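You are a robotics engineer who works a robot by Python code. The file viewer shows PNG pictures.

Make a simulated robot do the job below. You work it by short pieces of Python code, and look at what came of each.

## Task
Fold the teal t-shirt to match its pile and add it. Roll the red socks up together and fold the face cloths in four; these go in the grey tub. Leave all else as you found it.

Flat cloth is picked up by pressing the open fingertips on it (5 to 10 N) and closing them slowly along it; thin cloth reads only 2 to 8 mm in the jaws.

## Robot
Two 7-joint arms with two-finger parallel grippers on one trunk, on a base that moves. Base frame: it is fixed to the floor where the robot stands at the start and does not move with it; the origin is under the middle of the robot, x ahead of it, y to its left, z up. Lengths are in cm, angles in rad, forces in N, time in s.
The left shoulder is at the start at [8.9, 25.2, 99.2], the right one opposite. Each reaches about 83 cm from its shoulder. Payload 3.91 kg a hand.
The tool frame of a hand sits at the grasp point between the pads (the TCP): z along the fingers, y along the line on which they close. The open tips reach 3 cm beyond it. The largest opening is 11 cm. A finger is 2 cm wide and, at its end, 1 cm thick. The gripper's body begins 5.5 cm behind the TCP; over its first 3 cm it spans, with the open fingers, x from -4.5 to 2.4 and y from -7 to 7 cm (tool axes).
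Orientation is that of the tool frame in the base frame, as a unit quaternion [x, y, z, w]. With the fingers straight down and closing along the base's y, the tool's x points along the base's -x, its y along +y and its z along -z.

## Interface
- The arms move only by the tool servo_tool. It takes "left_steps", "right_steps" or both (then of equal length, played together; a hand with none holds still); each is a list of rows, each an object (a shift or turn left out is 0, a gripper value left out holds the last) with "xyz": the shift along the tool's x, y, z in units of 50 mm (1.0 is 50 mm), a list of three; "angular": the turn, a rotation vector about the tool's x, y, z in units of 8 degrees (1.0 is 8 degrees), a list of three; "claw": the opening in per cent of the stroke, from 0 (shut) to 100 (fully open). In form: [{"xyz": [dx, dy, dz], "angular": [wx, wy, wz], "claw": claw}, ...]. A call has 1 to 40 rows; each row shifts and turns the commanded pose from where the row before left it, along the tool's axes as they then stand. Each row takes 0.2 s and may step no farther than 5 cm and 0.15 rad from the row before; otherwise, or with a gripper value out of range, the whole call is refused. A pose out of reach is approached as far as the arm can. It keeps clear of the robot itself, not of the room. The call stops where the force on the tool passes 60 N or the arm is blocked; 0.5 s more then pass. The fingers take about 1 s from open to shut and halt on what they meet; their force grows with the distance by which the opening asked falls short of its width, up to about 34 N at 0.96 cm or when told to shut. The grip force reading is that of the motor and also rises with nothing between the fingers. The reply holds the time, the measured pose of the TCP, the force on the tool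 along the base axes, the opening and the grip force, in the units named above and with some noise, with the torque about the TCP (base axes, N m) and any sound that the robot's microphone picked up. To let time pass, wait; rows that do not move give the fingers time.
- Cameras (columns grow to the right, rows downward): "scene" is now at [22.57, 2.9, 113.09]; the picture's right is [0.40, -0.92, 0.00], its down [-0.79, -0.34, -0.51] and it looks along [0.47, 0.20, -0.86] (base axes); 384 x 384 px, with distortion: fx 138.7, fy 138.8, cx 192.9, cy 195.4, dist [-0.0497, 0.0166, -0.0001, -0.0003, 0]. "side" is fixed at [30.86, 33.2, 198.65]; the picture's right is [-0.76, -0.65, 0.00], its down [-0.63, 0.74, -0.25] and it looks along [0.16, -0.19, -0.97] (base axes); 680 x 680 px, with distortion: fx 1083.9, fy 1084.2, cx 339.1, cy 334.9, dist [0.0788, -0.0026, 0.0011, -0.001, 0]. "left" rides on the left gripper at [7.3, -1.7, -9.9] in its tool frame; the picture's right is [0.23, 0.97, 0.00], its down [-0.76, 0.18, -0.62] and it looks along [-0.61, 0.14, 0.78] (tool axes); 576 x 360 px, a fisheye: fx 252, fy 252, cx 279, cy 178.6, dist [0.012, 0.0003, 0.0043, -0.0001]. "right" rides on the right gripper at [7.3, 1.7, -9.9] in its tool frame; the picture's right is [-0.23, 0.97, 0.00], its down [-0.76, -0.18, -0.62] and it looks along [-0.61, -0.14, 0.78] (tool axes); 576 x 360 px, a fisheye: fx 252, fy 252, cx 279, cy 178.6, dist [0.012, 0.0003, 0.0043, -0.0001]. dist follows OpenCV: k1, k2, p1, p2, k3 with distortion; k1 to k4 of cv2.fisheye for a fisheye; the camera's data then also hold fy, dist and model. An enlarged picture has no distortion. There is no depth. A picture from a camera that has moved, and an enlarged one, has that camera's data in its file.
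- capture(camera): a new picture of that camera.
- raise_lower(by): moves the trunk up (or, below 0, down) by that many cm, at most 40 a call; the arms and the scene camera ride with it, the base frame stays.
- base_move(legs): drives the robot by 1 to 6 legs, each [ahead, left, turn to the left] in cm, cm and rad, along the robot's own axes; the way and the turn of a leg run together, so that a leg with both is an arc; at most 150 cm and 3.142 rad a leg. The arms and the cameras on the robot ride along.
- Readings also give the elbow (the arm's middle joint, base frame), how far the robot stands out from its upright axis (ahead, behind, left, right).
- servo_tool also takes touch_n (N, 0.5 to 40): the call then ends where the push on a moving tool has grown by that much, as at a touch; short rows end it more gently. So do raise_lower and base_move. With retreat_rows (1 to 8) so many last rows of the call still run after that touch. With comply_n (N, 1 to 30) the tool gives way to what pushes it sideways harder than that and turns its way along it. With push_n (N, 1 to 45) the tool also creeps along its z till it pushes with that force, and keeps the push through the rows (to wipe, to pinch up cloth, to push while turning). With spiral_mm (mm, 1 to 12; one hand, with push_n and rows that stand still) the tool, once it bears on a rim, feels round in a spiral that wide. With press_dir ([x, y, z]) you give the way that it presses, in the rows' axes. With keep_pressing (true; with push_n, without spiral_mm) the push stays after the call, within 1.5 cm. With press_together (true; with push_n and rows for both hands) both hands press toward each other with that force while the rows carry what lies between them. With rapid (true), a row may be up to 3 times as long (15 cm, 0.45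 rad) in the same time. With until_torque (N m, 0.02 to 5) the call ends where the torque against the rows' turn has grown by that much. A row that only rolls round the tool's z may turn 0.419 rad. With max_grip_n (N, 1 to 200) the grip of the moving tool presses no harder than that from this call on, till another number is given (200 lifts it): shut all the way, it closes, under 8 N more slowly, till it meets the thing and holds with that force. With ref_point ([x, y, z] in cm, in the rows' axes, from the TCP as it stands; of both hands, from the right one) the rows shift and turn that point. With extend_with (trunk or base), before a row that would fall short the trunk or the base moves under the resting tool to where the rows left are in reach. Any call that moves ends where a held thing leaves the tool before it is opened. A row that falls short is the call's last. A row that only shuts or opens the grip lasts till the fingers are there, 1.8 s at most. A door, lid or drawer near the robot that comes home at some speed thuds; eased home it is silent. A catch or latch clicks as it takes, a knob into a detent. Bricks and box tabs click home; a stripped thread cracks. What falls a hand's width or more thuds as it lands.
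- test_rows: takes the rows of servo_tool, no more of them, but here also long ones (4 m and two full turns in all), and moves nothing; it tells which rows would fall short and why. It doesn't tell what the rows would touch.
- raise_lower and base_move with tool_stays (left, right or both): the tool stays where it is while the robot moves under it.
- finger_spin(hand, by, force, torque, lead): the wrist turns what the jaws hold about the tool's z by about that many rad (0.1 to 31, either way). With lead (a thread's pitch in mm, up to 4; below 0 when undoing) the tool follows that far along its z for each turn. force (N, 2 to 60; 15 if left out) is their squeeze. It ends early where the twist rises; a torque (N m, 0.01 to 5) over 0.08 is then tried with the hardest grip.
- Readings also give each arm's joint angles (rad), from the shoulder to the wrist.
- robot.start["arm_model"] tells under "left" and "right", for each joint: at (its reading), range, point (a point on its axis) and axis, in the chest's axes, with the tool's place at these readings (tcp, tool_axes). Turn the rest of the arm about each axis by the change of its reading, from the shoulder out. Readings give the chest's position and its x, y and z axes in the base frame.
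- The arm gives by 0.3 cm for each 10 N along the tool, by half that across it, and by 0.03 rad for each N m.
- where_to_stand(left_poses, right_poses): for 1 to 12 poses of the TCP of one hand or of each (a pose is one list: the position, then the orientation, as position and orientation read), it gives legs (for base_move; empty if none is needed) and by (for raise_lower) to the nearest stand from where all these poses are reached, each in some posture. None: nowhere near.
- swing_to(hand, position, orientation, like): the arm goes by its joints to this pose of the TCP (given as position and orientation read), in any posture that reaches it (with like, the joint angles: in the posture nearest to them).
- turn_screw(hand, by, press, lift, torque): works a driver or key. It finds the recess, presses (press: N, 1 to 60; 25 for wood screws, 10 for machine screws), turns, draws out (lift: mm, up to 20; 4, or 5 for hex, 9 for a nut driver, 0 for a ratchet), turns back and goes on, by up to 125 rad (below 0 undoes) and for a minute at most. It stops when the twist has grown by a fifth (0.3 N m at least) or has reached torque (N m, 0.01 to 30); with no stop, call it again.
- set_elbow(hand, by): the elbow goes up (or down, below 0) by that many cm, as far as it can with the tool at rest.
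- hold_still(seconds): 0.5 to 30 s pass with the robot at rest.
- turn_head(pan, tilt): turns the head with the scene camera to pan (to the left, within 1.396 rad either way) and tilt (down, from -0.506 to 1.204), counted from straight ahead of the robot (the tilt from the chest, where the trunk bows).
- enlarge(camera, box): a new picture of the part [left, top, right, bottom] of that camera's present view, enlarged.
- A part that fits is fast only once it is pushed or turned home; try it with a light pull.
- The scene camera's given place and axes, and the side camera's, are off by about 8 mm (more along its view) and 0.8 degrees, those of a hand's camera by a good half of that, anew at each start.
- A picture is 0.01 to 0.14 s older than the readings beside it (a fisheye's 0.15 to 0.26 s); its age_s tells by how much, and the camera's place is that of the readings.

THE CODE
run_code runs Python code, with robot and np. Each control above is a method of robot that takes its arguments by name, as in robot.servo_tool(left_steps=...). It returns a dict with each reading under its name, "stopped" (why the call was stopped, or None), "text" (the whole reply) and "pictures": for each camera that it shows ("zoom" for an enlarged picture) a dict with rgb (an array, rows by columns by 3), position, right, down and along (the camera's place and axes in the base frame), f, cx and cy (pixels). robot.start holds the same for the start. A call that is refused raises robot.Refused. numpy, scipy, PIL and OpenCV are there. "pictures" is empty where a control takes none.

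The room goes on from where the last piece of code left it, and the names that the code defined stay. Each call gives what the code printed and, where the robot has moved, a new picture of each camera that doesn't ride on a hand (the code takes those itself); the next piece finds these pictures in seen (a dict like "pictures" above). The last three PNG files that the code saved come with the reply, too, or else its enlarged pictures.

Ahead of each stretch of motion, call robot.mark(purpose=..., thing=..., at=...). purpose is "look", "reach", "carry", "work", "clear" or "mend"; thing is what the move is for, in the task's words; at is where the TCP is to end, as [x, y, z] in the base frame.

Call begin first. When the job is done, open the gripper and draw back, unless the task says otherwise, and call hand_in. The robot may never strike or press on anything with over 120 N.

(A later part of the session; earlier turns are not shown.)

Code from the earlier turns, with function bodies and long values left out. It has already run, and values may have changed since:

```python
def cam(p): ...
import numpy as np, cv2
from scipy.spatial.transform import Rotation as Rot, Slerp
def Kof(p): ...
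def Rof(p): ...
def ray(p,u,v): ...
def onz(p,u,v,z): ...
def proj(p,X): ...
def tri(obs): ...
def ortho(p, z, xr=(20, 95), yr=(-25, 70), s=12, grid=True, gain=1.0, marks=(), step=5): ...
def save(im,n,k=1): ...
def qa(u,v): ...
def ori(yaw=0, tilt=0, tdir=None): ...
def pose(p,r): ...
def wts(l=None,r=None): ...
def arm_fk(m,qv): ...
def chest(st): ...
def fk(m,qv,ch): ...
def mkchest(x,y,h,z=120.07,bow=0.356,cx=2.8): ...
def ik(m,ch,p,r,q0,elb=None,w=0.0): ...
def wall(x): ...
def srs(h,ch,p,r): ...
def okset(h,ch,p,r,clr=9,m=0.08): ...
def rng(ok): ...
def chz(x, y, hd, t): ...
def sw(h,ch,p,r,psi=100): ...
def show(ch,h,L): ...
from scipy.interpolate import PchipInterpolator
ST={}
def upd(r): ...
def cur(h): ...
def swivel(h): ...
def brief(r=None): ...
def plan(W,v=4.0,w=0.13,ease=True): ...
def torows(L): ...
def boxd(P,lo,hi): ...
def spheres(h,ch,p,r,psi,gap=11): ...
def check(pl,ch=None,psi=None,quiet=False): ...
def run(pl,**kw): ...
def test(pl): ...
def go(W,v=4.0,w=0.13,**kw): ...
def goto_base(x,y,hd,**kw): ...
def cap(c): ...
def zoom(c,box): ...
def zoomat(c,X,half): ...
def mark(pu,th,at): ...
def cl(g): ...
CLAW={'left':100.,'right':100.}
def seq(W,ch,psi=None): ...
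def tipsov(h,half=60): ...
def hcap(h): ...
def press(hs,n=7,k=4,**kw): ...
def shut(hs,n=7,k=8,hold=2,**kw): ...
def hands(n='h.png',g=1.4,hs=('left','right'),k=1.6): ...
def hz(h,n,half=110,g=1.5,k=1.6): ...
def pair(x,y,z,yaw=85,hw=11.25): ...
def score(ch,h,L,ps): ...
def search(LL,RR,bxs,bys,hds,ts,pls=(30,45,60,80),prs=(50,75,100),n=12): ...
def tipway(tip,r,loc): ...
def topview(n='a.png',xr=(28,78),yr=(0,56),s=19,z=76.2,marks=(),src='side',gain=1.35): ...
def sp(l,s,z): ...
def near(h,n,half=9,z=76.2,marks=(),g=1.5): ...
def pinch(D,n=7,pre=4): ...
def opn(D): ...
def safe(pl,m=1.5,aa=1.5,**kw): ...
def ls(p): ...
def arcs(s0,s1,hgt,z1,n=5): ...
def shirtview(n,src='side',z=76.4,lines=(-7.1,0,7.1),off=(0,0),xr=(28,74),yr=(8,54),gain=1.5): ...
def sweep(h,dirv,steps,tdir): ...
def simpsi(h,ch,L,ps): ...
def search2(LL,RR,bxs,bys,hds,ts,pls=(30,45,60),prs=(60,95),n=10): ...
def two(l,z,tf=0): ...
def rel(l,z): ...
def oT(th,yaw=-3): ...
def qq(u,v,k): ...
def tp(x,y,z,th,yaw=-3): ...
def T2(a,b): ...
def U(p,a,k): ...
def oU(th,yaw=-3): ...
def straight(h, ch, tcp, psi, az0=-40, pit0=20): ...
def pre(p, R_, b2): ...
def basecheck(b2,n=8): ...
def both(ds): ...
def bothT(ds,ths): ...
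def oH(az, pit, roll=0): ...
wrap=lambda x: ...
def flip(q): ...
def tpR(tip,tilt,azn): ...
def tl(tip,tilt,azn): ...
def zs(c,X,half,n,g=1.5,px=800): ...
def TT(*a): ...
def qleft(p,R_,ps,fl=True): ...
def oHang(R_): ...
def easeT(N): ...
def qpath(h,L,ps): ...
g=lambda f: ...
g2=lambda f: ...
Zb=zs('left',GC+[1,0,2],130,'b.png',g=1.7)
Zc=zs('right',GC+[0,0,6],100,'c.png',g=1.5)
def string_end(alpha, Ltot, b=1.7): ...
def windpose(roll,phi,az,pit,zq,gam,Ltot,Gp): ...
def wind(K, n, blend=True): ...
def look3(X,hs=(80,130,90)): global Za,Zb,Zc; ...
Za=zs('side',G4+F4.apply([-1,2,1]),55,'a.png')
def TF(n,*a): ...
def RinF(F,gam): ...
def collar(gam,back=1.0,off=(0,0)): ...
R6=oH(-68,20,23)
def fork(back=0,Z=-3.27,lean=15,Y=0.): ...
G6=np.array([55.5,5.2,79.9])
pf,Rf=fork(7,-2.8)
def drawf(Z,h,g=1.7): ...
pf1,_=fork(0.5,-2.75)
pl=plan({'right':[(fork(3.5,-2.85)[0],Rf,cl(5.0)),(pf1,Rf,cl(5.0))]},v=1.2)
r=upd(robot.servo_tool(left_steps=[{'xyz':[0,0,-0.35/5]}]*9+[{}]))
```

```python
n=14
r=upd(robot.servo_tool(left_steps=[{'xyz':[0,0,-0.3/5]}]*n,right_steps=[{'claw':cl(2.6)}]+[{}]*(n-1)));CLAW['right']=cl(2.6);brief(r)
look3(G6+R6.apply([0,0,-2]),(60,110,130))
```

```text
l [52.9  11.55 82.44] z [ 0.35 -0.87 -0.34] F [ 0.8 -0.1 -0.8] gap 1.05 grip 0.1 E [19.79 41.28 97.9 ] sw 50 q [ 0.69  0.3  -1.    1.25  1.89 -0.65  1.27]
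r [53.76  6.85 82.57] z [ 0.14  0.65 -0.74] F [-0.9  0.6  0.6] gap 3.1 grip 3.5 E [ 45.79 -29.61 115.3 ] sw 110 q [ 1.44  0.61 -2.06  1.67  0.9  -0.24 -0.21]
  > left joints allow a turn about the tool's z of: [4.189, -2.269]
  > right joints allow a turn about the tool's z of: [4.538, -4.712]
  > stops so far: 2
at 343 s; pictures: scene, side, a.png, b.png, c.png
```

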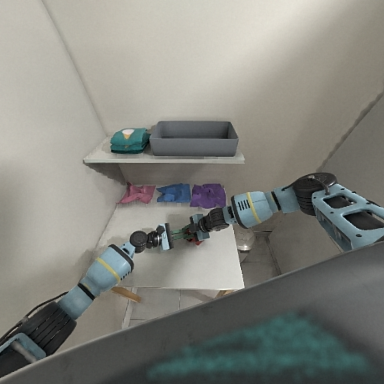

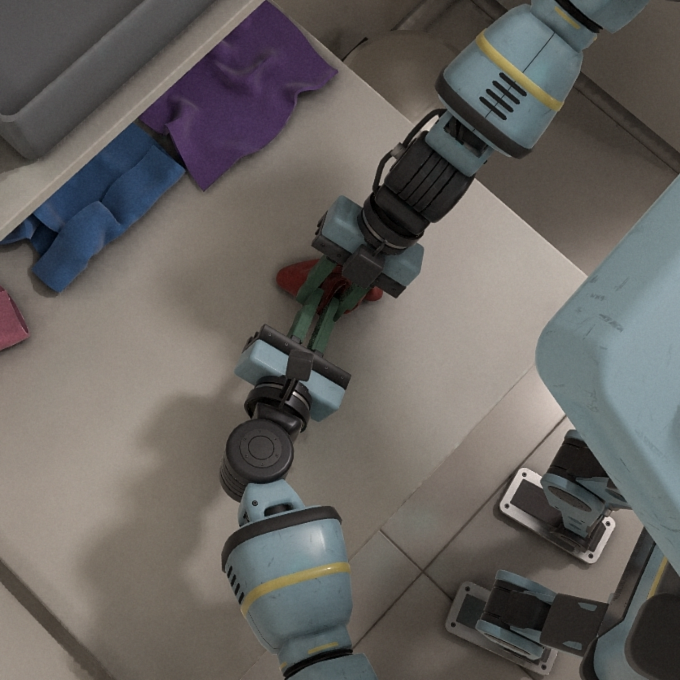

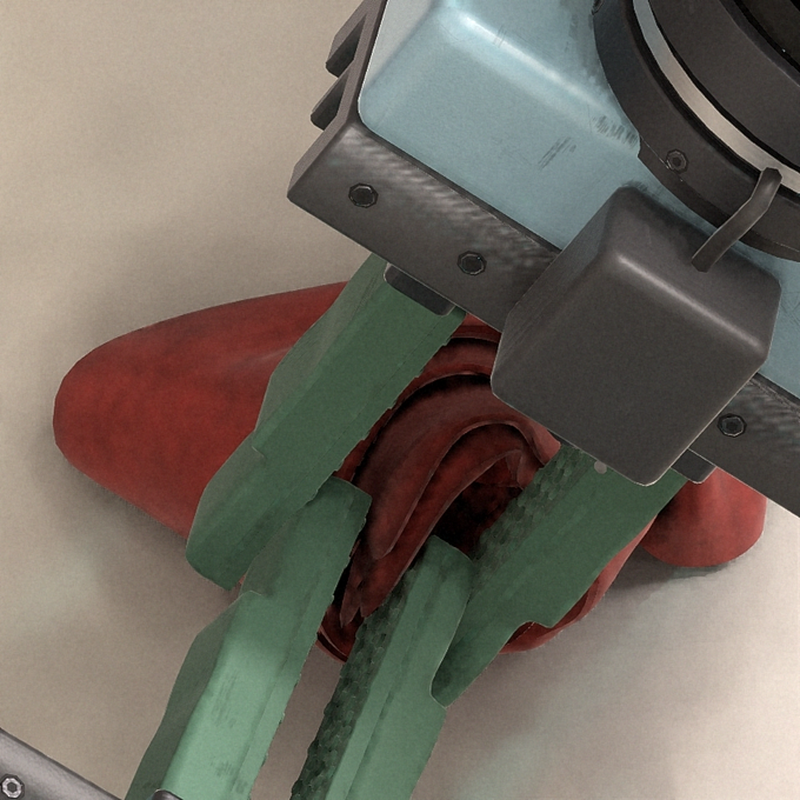

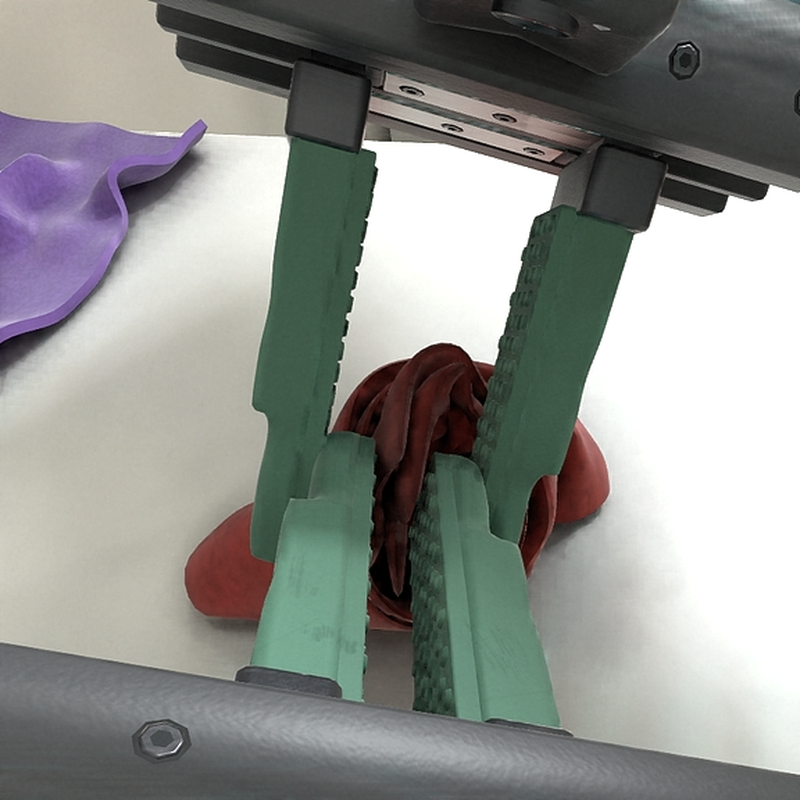

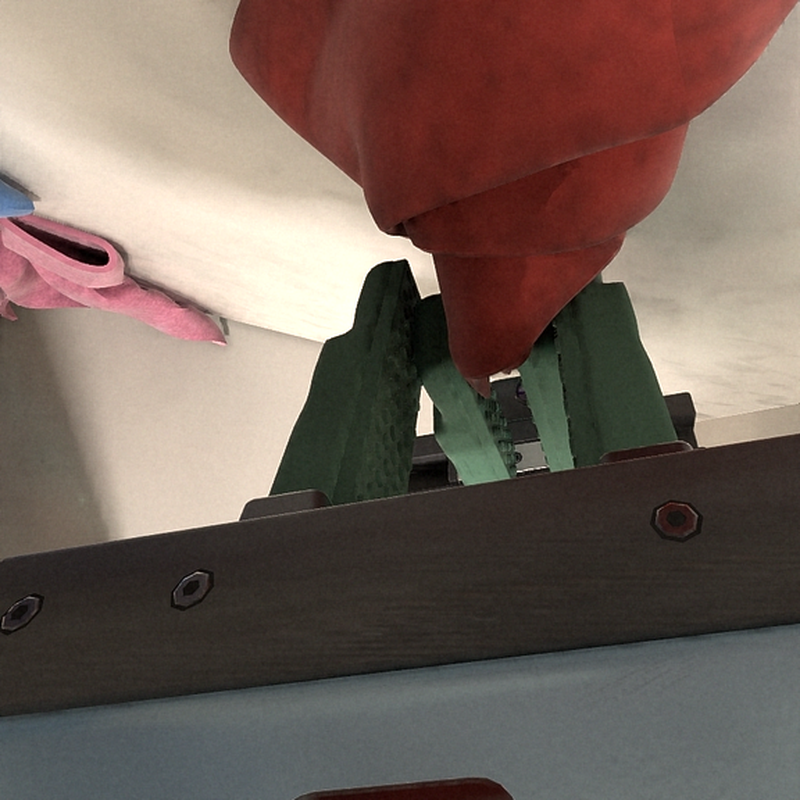

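```python
X=np.array([55,5,78.5])
Zd=zs('scene',X,18,'a.png',g=1.6)
save(np.clip(np.vstack([cap('right')['rgb'],cap('left')['rgb']])*1.5,0,255).astype(np.uint8),'b.png',1.6)
Zc=zs('right',X,150,'c.png',g=1.5)
```

```text
at 343 s; pictures: a.png, b.png, c.png
```

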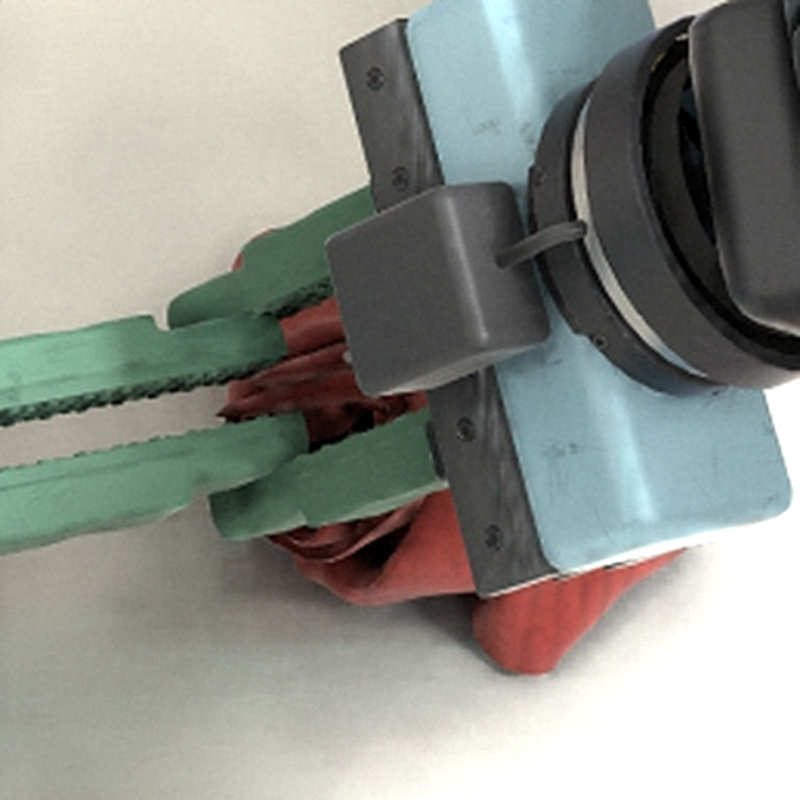

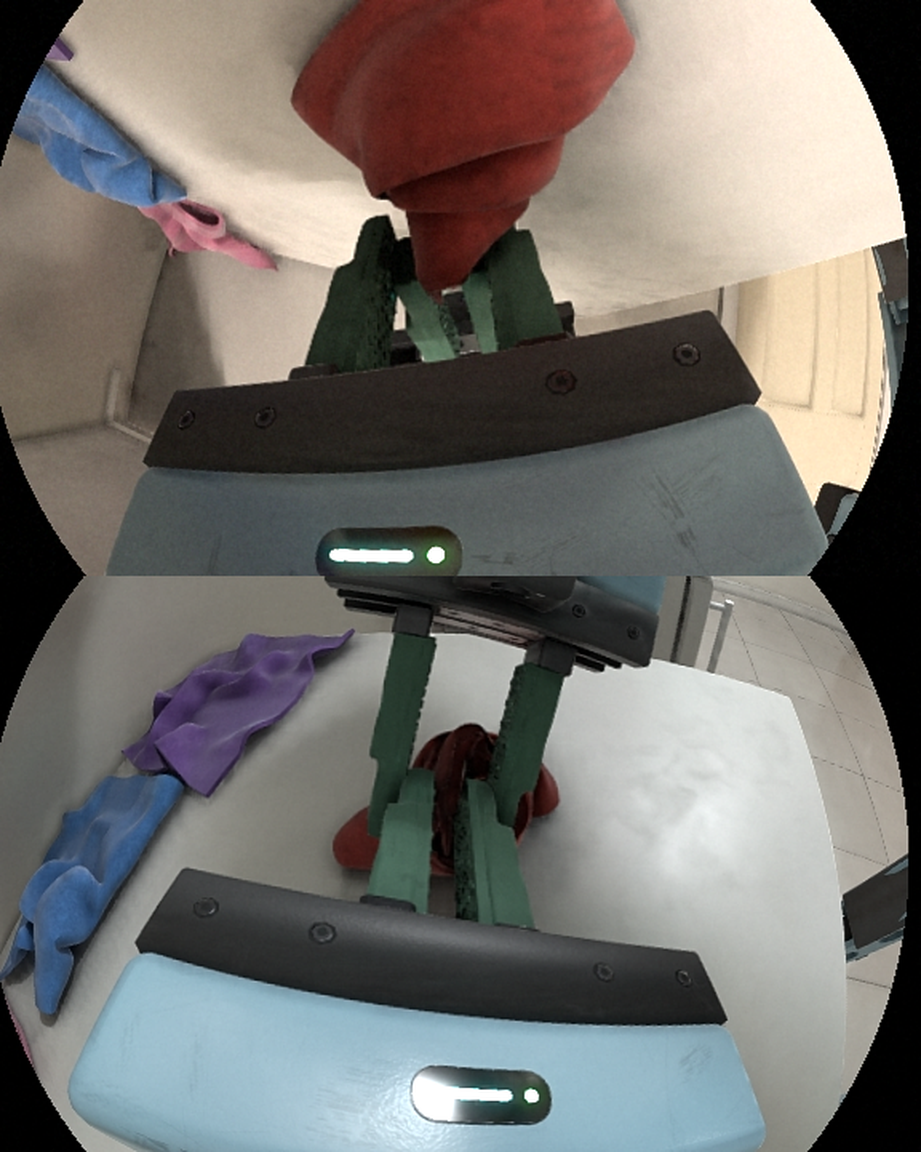

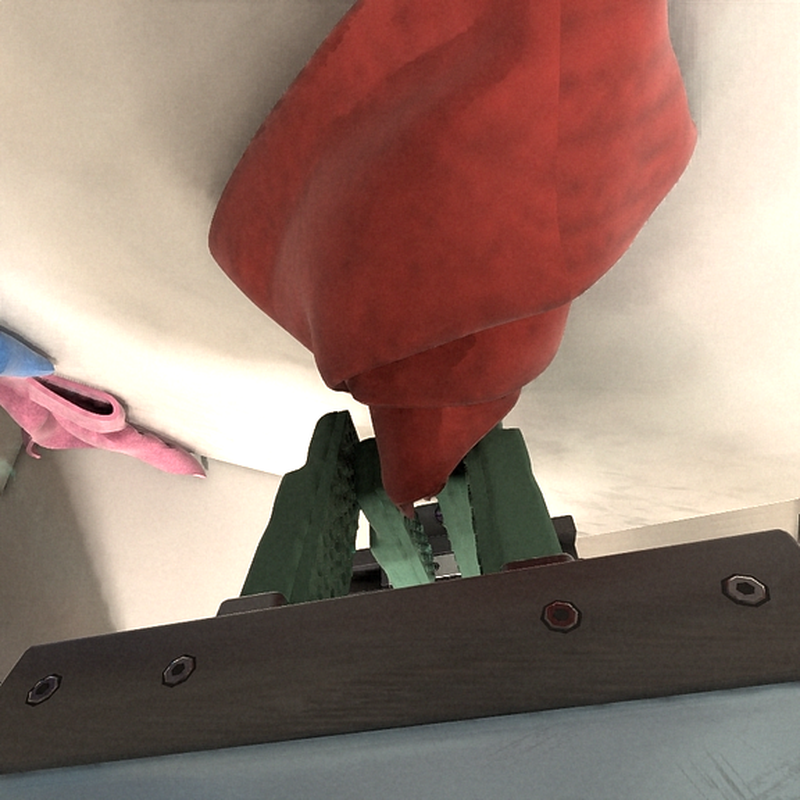

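```python
pL,RL=cur('left');pR,RR=cur('right');zL=RL.apply([0,0,1]);zR=RR.apply([0,0,1])
W={'left':[(pL-2.5*zL,None,None),(pL-4*zL,None,None),(pL-7*zL+[0,0,1.5],None,None)],'right':[(pR,None,None),(pR-0.5*zR,None,cl(7)),(pR-7*zR+[0,0,1],None,cl(8))]}
pl=plan(W,v=[1.0,1.0,2.5])
if safe(pl,m=-1,aa=0):
    mark('clear','red socks',W['right'][-1][0]); run(pl,max_grip_n=200)
Za=zs('side',X,55,'a.png');Zb=zs('left',X,70,'b.png',g=1.7);Zc=zs('right',X,130,'c.png',g=1.5)
```

```text
left rows 9 margin (np.float64(0.72), 0, array([ 0.71,  0.32, -1.03,  1.25,  1.93, -0.63,  1.26])) out of reach [] {'lwall': (4.3, 'elbow', 9), 'table': (3.1, 'body', 0)}
right rows 9 margin (np.float64(0.46), 9, array([ 1.59,  0.8 , -2.11,  1.9 ,  1.  , -0.29, -0.29])) out of reach [] {}
arm-arm (np.float64(10.0), 'cam', 'body', 0)
l [50.4  17.67 86.36] z [ 0.35 -0.87 -0.34] F [ 0.3  0.2 -0.3] gap 1.16 grip 0.0 E [16.79 47.71 99.81] sw 55 q [ 0.68  0.52 -0.98  1.49  1.92 -0.67  1.37]
r [53.04  2.04 88.85] z [ 0.14  0.65 -0.75] F [-0.3  0.1  0.5] gap 7.88 grip 0.0 E [ 44.8  -35.01 120.7 ] sw 110 q [ 1.62  0.79 -2.14  1.9   0.99 -0.28 -0.26]
  > left joints allow a turn about the tool's z of: [4.363, -2.094]
  > right joints allow a turn about the tool's z of: [3.84, -4.363]
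  > stops so far: 2
at 345 s; pictures: scene, side, a.png, b.png, c.png
```

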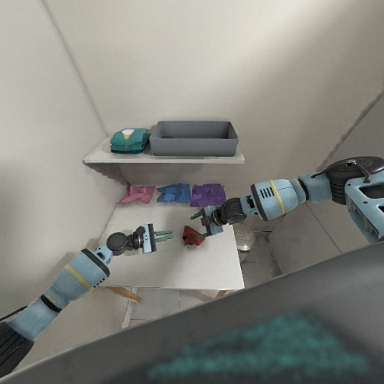

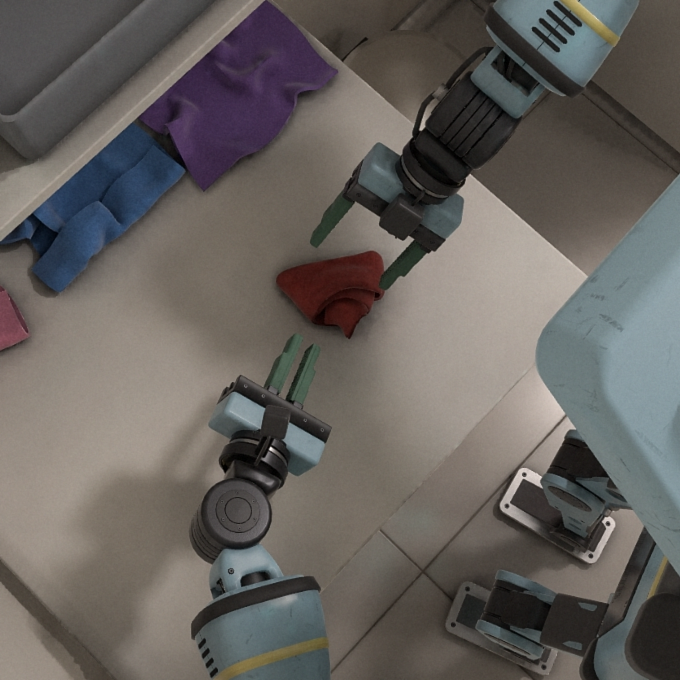

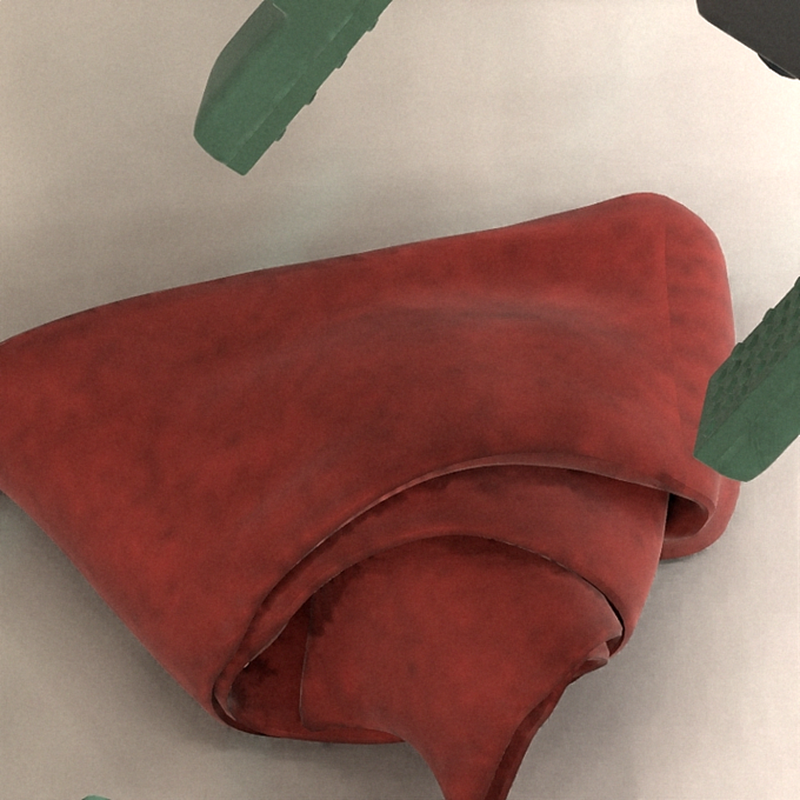

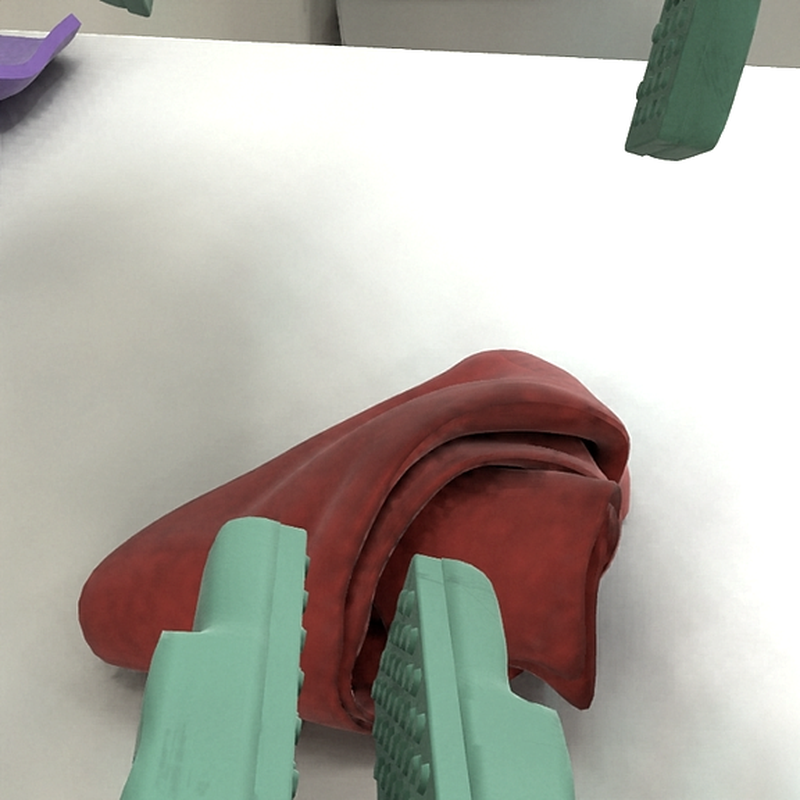

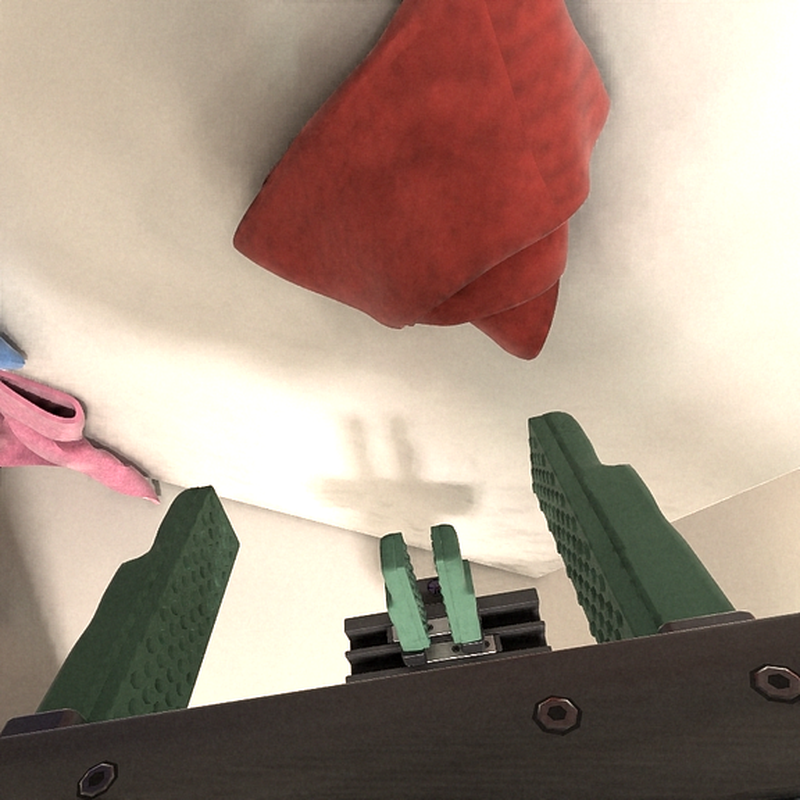

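```python
X=np.array([53.5,7,78])
Za=zs('side',X,70,'c.png')
save(ortho(Za,77.8,(44,64),(-3,17),42,gain=1.6,step=2),'a.png')
Zd=zs('scene',X,15,'b.png',g=1.6)
```

```text
at 345 s; pictures: c.png, a.png, b.png
```

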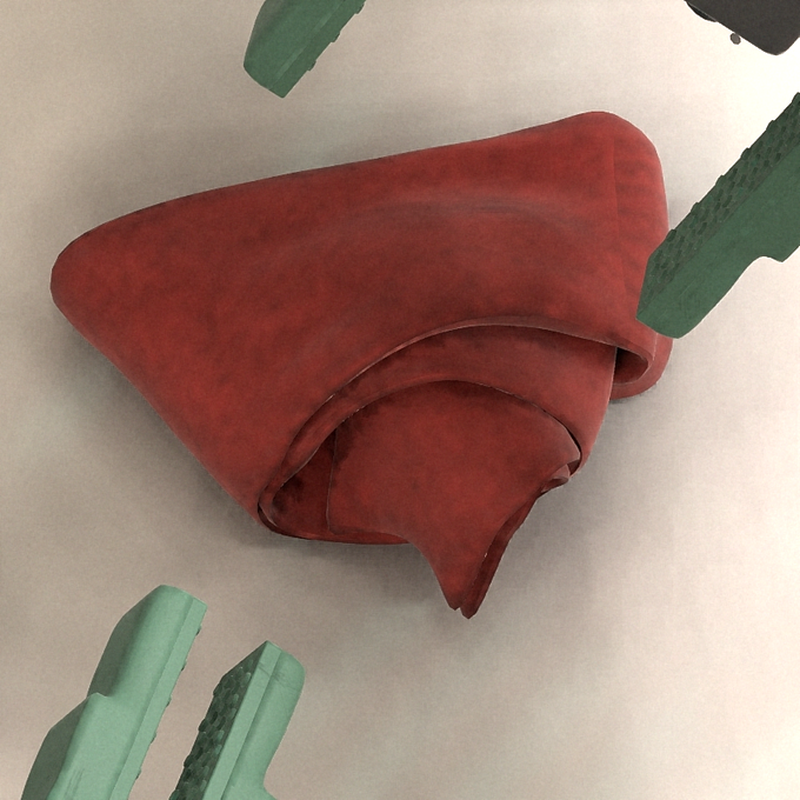

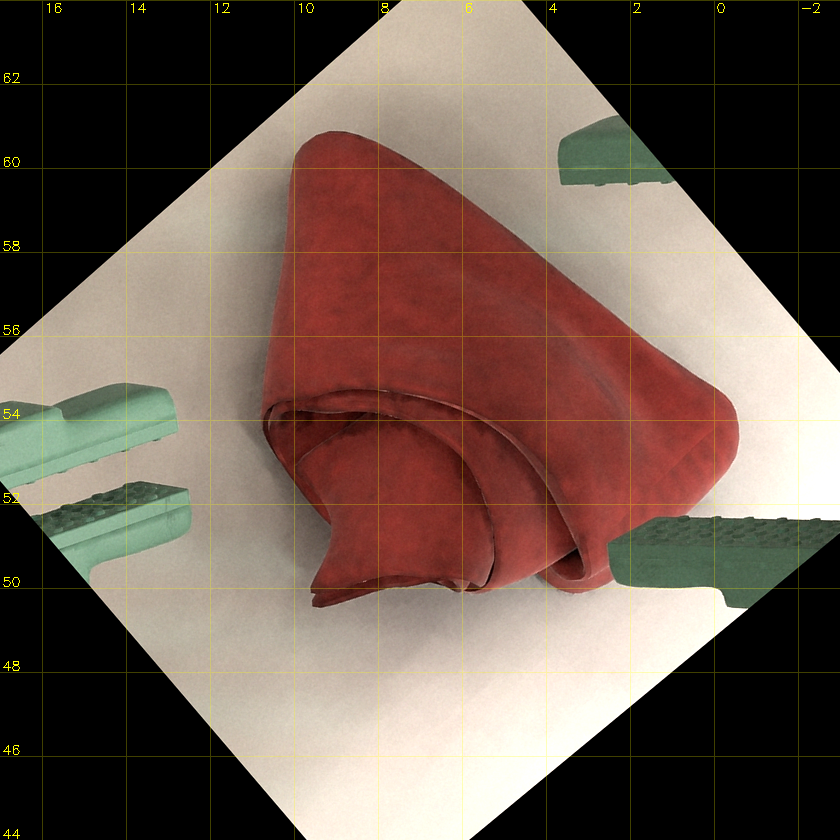

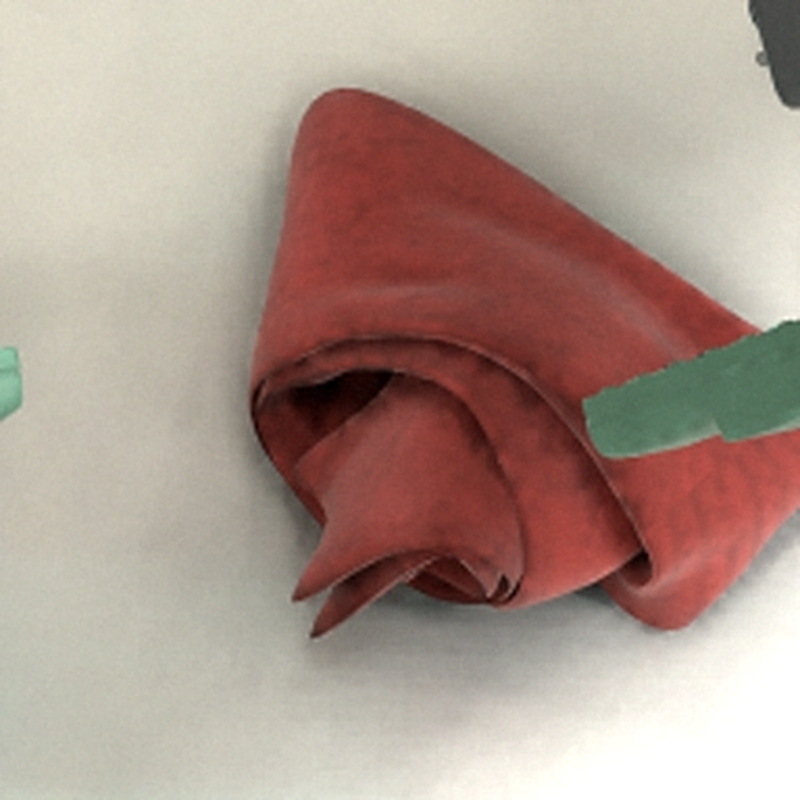

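```python
Zb=zs('left',X,70,'b.png',g=1.7);Zc=zs('right',X,130,'c.png',g=1.5)
im=drawf(Za,'left',1.5);save(im,'a.png')
```

```text
at 345 s; pictures: b.png, c.png, a.png
```

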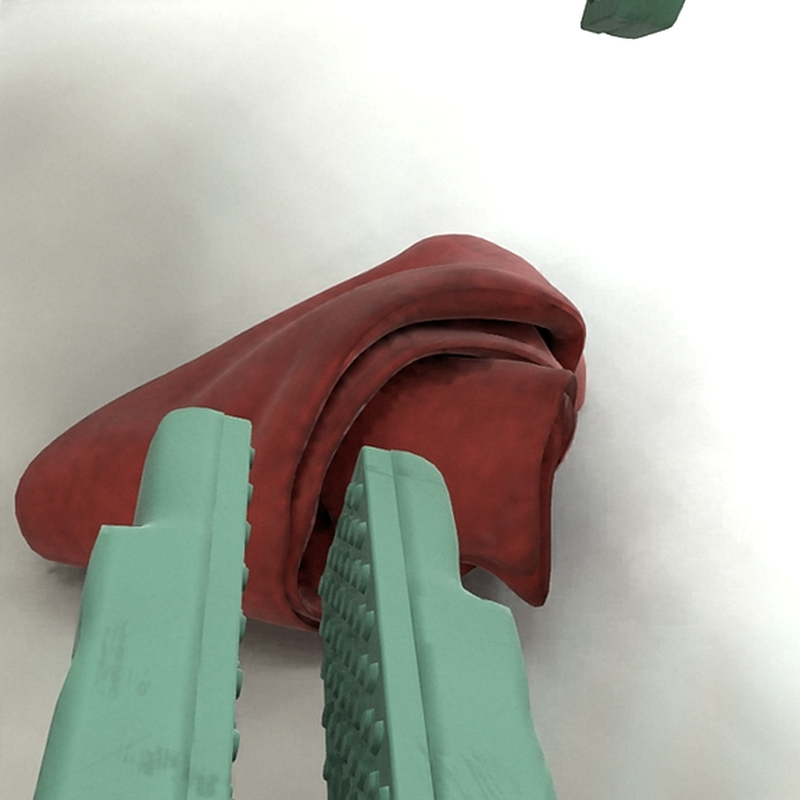

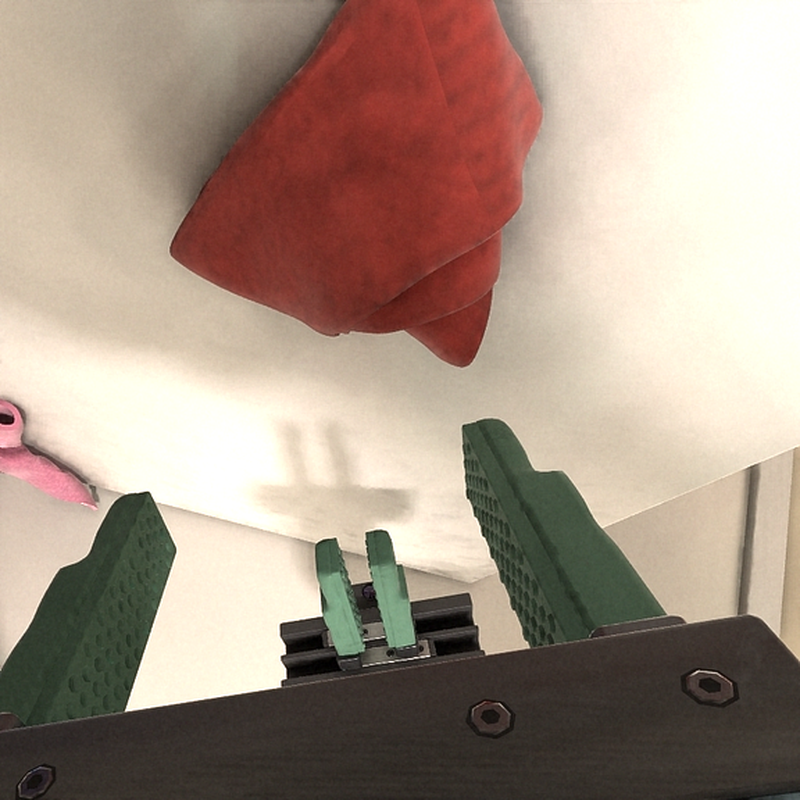

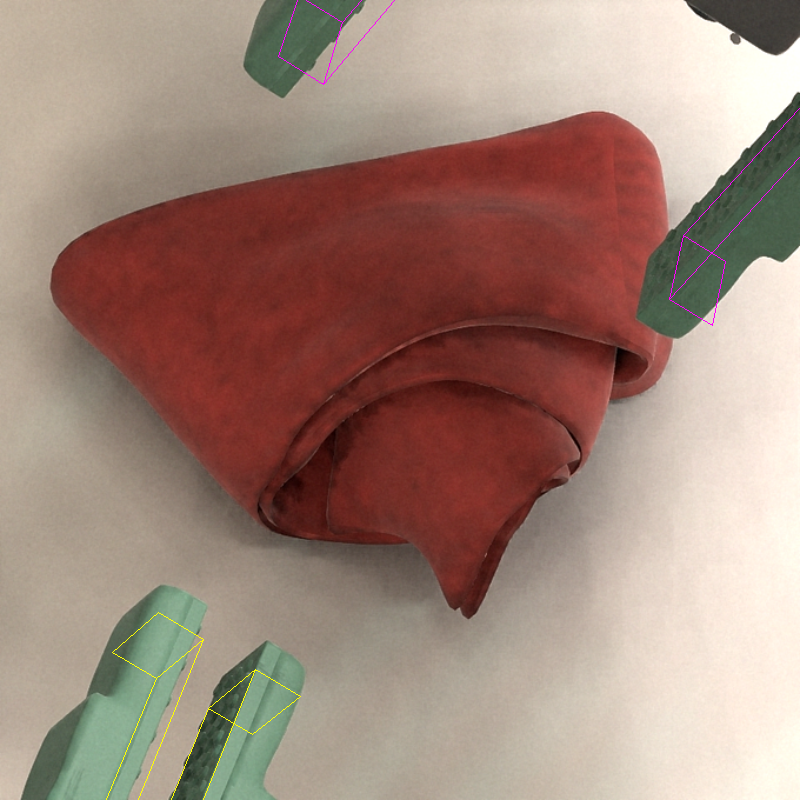

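```python
t1=TT((Za,(456,609)),(Zb,(536,606)))
t1d=TT((Za,(456,609)),(Zd,(295,601)))
t2=TT((Za,(470,617)),(Zd,(313,638)))
t3=TT((Za,(327,529)),(Zd,(295,458)))
f1=TT((Za,(568,474)),(Zb,(573,374)))
f1d=TT((Za,(568,474)),(Zd,(505,575)))
f1c=TT((Zc,(468,364)),(Zb,(548,440)))
n1=TT((Za,(261,510)),(Zb,(292,600)))
n1d=TT((Za,(261,510)),(Zd,(252,405)))
ar=TT((Za,(500,322)),(Zb,(470,303)))
```

```text
[50.02  9.22 76.03] [0.13, 0.13]
[50.13  9.25 76.71] [0.13, 0.13]
[50.    8.95 75.42] [0.12, 0.12]
[53.44  9.42 75.73] [0.21, 0.21]
[49.82  6.27 79.23] [0.07, 0.07]
[50.32  5.46 76.9 ] [0.34, 0.34]
[49.67  7.93 79.32] [0.29, 0.29]
[54.5  10.29 76.38] [0.02, 0.02]
[54.59 10.17 75.94] [0.05, 0.05]
[52.53  4.69 79.2 ] [0.31, 0.31]
at 345 s; pictures: none, as the robot has not moved
```

```python
def hpath(h,keys,n,claw=None):
    # keys: (fraction, pos, (az,pit,roll))
    fs=easeT(n);F=[k[0] for k in keys];P=PchipInterpolator(F,np.array([k[1] for k in keys],float))(fs);A=PchipInterpolator(F,np.array([k[2] for k in keys],float))(fs)
    c0=CLAW[h];c1=c0 if claw is None else claw
    L=[(P[i],oH(*A[i]),c0+(c1-c0)*fs[i]) for i in range(n+1)];L[0]=(*cur(h),c0)
    print('max step',round(max((x[1].inv()*y[1]).magnitude() for x,y in zip(L[:-1],L[1:])),3),round(max(np.linalg.norm(x[0]-y[0]) for x,y in zip(L[:-1],L[1:])),1));return L
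a0=np.array(oHang(cur('left')[1]));a0[2]-=360;print(a0)
E0p=np.array([49.7,8.2,78.2]);Rn=oH(-12,30,-110);dn=Rn.apply([0,0,1]);Pn=E0p-7.5*dn;print(Pn)
L=hpath('left',[(0,cur('left')[0],a0),(0.2,(46,12,87.5),(-52,23,-320)),(0.6,(43.5,10,86.5),(-28,28,-215)),(1,Pn,(-12,30,-110))],18,cl(2.4))
for ps in(40,60,80): print(ps,qpath('left',L,ps)[[3,6,12,18]].round(2).tolist())
print(safe({'left':L},m=0))
```

```text
[ -68.01   19.91 -336.82]
[43.35  9.55 81.95]
max step 0.296 2.6
40 [[0.42, 0.45, -0.84, 1.79, 1.14, -0.56, 1.84, 11.06, 44.25, 95.74], [0.42, 0.47, -1.01, 1.93, 0.35, -0.51, 2.14, 10.39, 44.63, 95.78], [0.51, 0.43, -1.29, 1.96, -0.35, -0.85, 1.22, 12.82, 43.48, 95.83], [0.55, 0.34, -1.44, 1.82, -0.55, -1.05, 0.06, 14.68, 40.88, 95.35]]
60 [[0.68, 0.59, -1.2, 1.79, 1.07, -0.3, 2.14, 15.62, 49.05, 100.21], [0.72, 0.58, -1.37, 1.93, -0.03, -0.46, 2.78, 16.24, 48.81, 100.31], [0.82, 0.46, -1.63, 1.96, -0.4, -0.96, 1.57, 19.78, 45.99, 100.28], [0.83, 0.33, -1.76, 1.82, -0.47, -1.19, 0.34, 21.58, 42.26, 99.35]]
80 [[1.0, 0.63, -1.61, 1.79, 3.23, 0.12, 0.2, 20.95, 51.39, 105.7], [1.04, 0.58, -1.77, 1.93, 2.75, 0.52, 0.26, 22.51, 50.25, 105.87], [1.12, 0.4, -1.97, 1.96, 2.75, 1.08, -1.24, 26.46, 45.69, 105.74], [1.09, 0.24, -2.06, 1.82, 2.78, 1.3, -2.53, 27.9, 41.03, 104.27]]
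left rows 18 margin (np.float64(0.39), 6, array([ 0.64,  0.56, -1.28,  1.93,  0.08, -0.46,  2.61])) out of reach [] {'lwall': (2.4, 'elbow', 5), 'table': (3.6, 'body', 18)}
arm-arm (np.float64(10.0), 'body', 'body', 12)
True
at 345 s; pictures: scene, side
```

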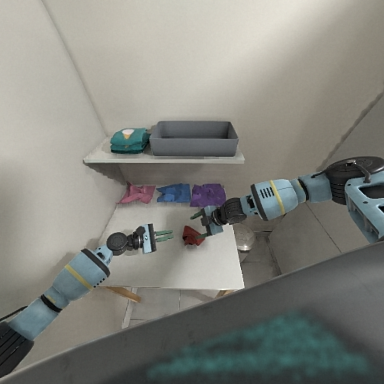

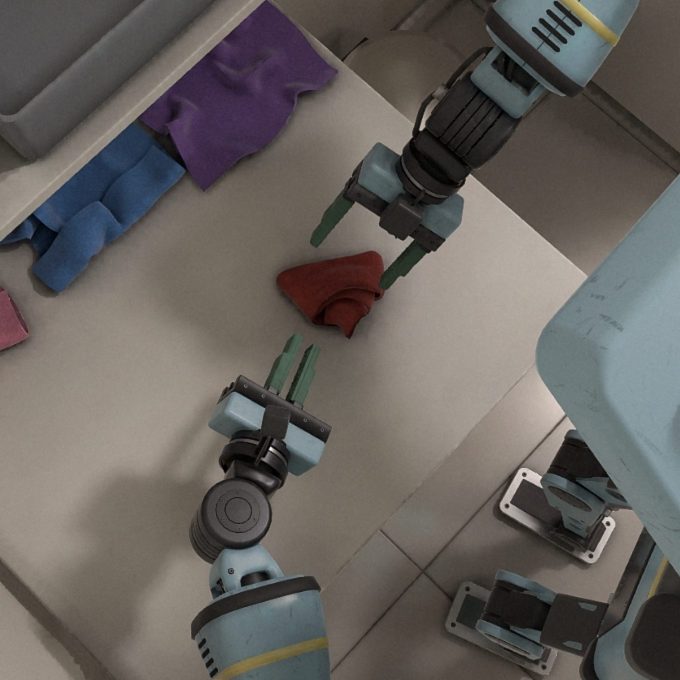

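```python
mark('mend','red socks',Pn); r=upd(robot.set_elbow(hand='left',by=-4)); print(ST['left_elbow'],swivel('left'))
N=20
L=hpath('left',[(0,cur('left')[0],a0),(0.2,(46.5,9.5,87.5),(-55,30,-325)),(0.6,(43.5,7,86.5),(-30,33,-220)),(1,Pn,(-12,30,-110))],N,cl(2.4))
pr,Rr=cur('right');Rs=ori(145);Ps=np.array([55.8,3.2,90.5]);sl=Slerp([0,1],Rot.concatenate([Rr,Rs]));g3=lambda f:1-(1-f)**3
Rl=[(pr+g3(f)*(Ps-pr),sl(g3(f)),CLAW['right']+f*(cl(10.5)-CLAW['right'])) for f in easeT(N)]
for ps in(40,60,80): print(ps,qpath('left',L,ps)[[3,6,12,N]][:,4:].round(2).tolist())
pl={'left':L,'right':Rl}
if safe(pl,m=0): run(pl,rapid=True)
X=np.array([51,7.5,78])
Za=zs('side',X,60,'a.png');Zb=zs('left',X,70,'b.png',g=1.7);Zc=zs('right',X,70,'c.png',g=1.5)
```

```text
[14.4, 43.2, 96.2] 40.0
max step 0.267 3.0
40 [[1.06, -0.68, 2.01, 13.75, 43.47, 96.13], [0.5, -0.67, 2.29, 13.73, 43.28, 96.03], [-0.17, -0.9, 1.48, 15.01, 42.05, 95.94], [-0.55, -1.04, 0.06, 14.66, 40.87, 95.35]]
60 [[1.05, -0.43, 2.27, 18.18, 48.05, 100.78], [0.31, -0.55, 2.76, 19.3, 47.24, 100.86], [-0.21, -0.95, 1.85, 21.75, 44.48, 100.68], [-0.47, -1.18, 0.34, 21.56, 42.25, 99.36]]
80 [[0.73, -0.21, 2.83, 23.2, 50.16, 106.49], [-0.01, -0.51, 3.34, 25.08, 48.52, 106.78], [-0.22, -1.02, 2.2, 28.07, 44.16, 106.5], [-0.36, -1.3, 0.61, 27.88, 41.03, 104.27]]
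left rows 20 margin (np.float64(0.56), 11, array([ 0.56,  0.38, -1.27,  1.96, -0.1 , -0.86,  1.65])) out of reach [] {'table': (3.6, 'body', 20)}
right rows 20 margin (np.float64(0.46), 0, array([ 1.59,  0.81, -2.11,  1.9 ,  1.02, -0.29, -0.31])) out of reach [] {}
arm-arm (np.float64(9.2), 'body', 'body', 10)
l [43.39  9.56 81.98] z [ 0.85 -0.18 -0.5 ] F [-0.1 -0.1 -0.4] gap 2.35 grip 0.1 E [ 23.6   42.09 100.8 ] sw 65 q [ 0.92  0.31 -1.85  1.81 -0.44 -1.23  0.42]
r [55.83  3.23 90.48] z [ 0. -0. -1.] F [0.  0.3 0.3] gap 10.34 grip 0.0 E [ 48.9  -21.79 126.11] sw 120 q [ 1.82  0.38 -2.18  1.61  1.63 -0.99 -1.11]
  > left joints allow a turn about the tool's z of: [4.189, -2.793]
  > right joints allow a turn about the tool's z of: [4.189, -1.745]
  > stops so far: 2
at 350 s; pictures: scene, side, a.png, b.png, c.png
```

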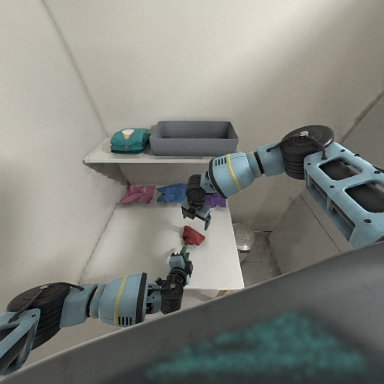

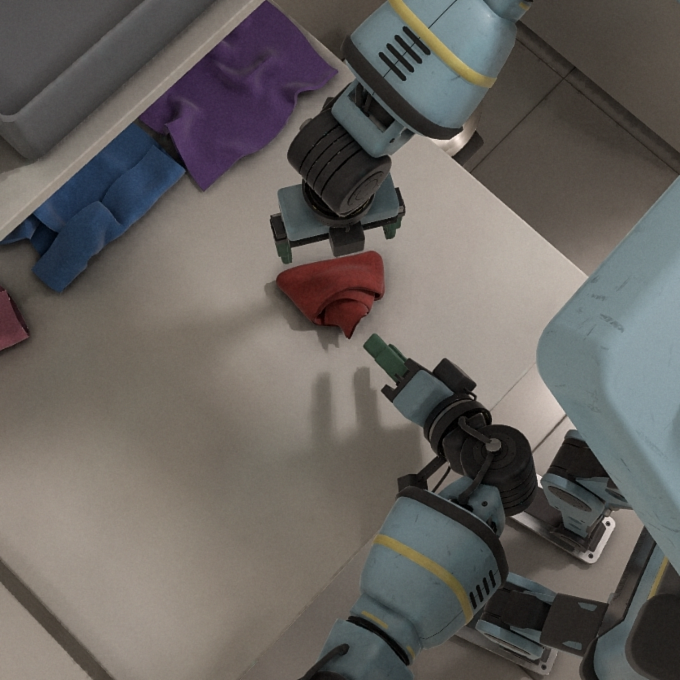

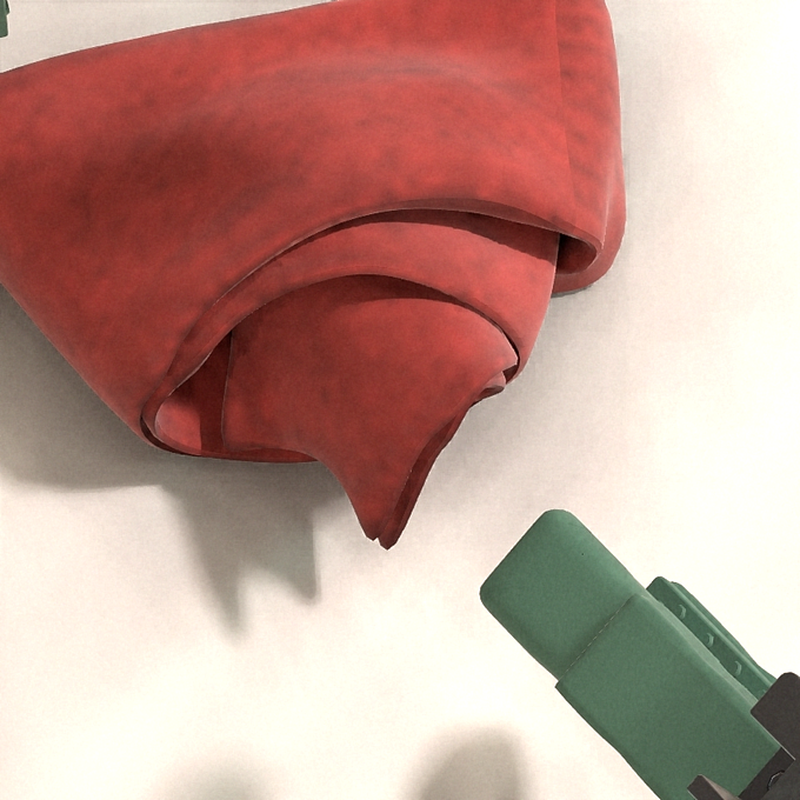

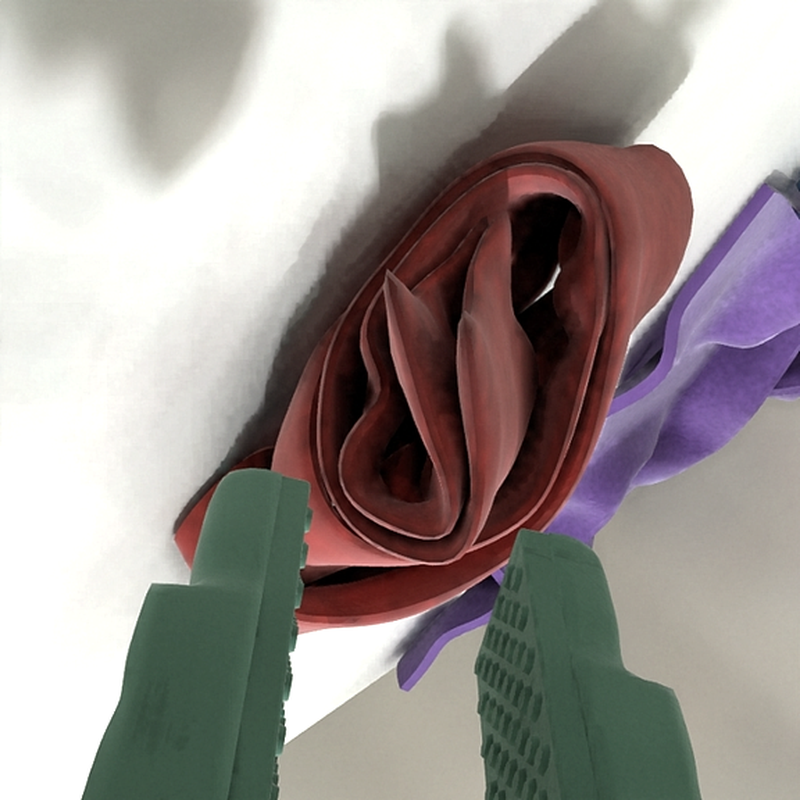

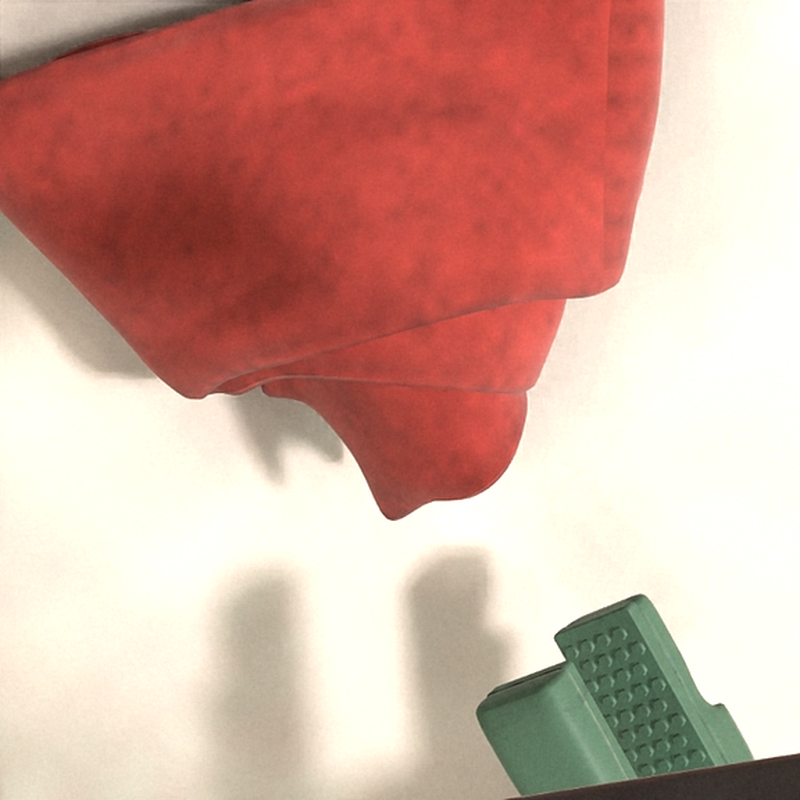

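```python
pL,RL=cur('left')
def TL(n,*a):
    X,e=tri([U(p,uv,p['k']) for p,uv in a]);print(n,X,'tool',RL.inv().apply(X-pL),e);return X
Za2=dict(Za);Za2['position']=np.array(Za['position'])+[-0.35,0.3,0]
o1=TL('outer tip',(Za2,(375,540)),(Zb,(463,315)))
TL('outer tip R',(Zc,(393,518)),(Zb,(463,315)))
i1=TL('inner tip',(Za2,(389,548)),(Zb,(388,272)))
o2=TL('outer far tip',(Za2,(223,448)),(Zb,(503,200)))
o3=TL('outer edge mid',(Za2,(430,432)),(Zb,(470,480)))
o4=TL('fold',(Za2,(503,372)),(Zb,(440,563)))
o5=TL('band left',(Za2,(142,420)),(Zb,(560,155)))
TL('finger tip corner',(Za2,(481,595)),(Zb,(524,532)))
```

```text
outer tip [49.42 10.22 78.56] tool [1.79 0.57 6.71] [0.22, 0.22]
outer tip R [49.7   9.59 78.23] tool [1.29 0.29 7.22] [0.68, 0.68]
inner tip [49.34  9.98 77.39] tool [ 1.9  -0.48  7.27] [0.25, 0.25]
outer far tip [52.72 10.4  77.08] tool [ 2.48  1.16 10.21] [0.22, 0.22]
outer edge mid [49.74  8.35 79.78] tool [-0.36  1.28  6.7 ] [0.16, 0.16]
fold [49.51  6.93 80.14] tool [-1.82  1.11  6.57] [0.31, 0.31]
band left [54.12 10.94 77.02] tool [ 3.04  1.98 11.33] [0.23, 0.23]
finger tip corner [46.95 10.16 81.36] tool [0.84 1.52 3.23] [0.02, 0.02]
at 350 s; pictures: none, as the robot has not moved
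```

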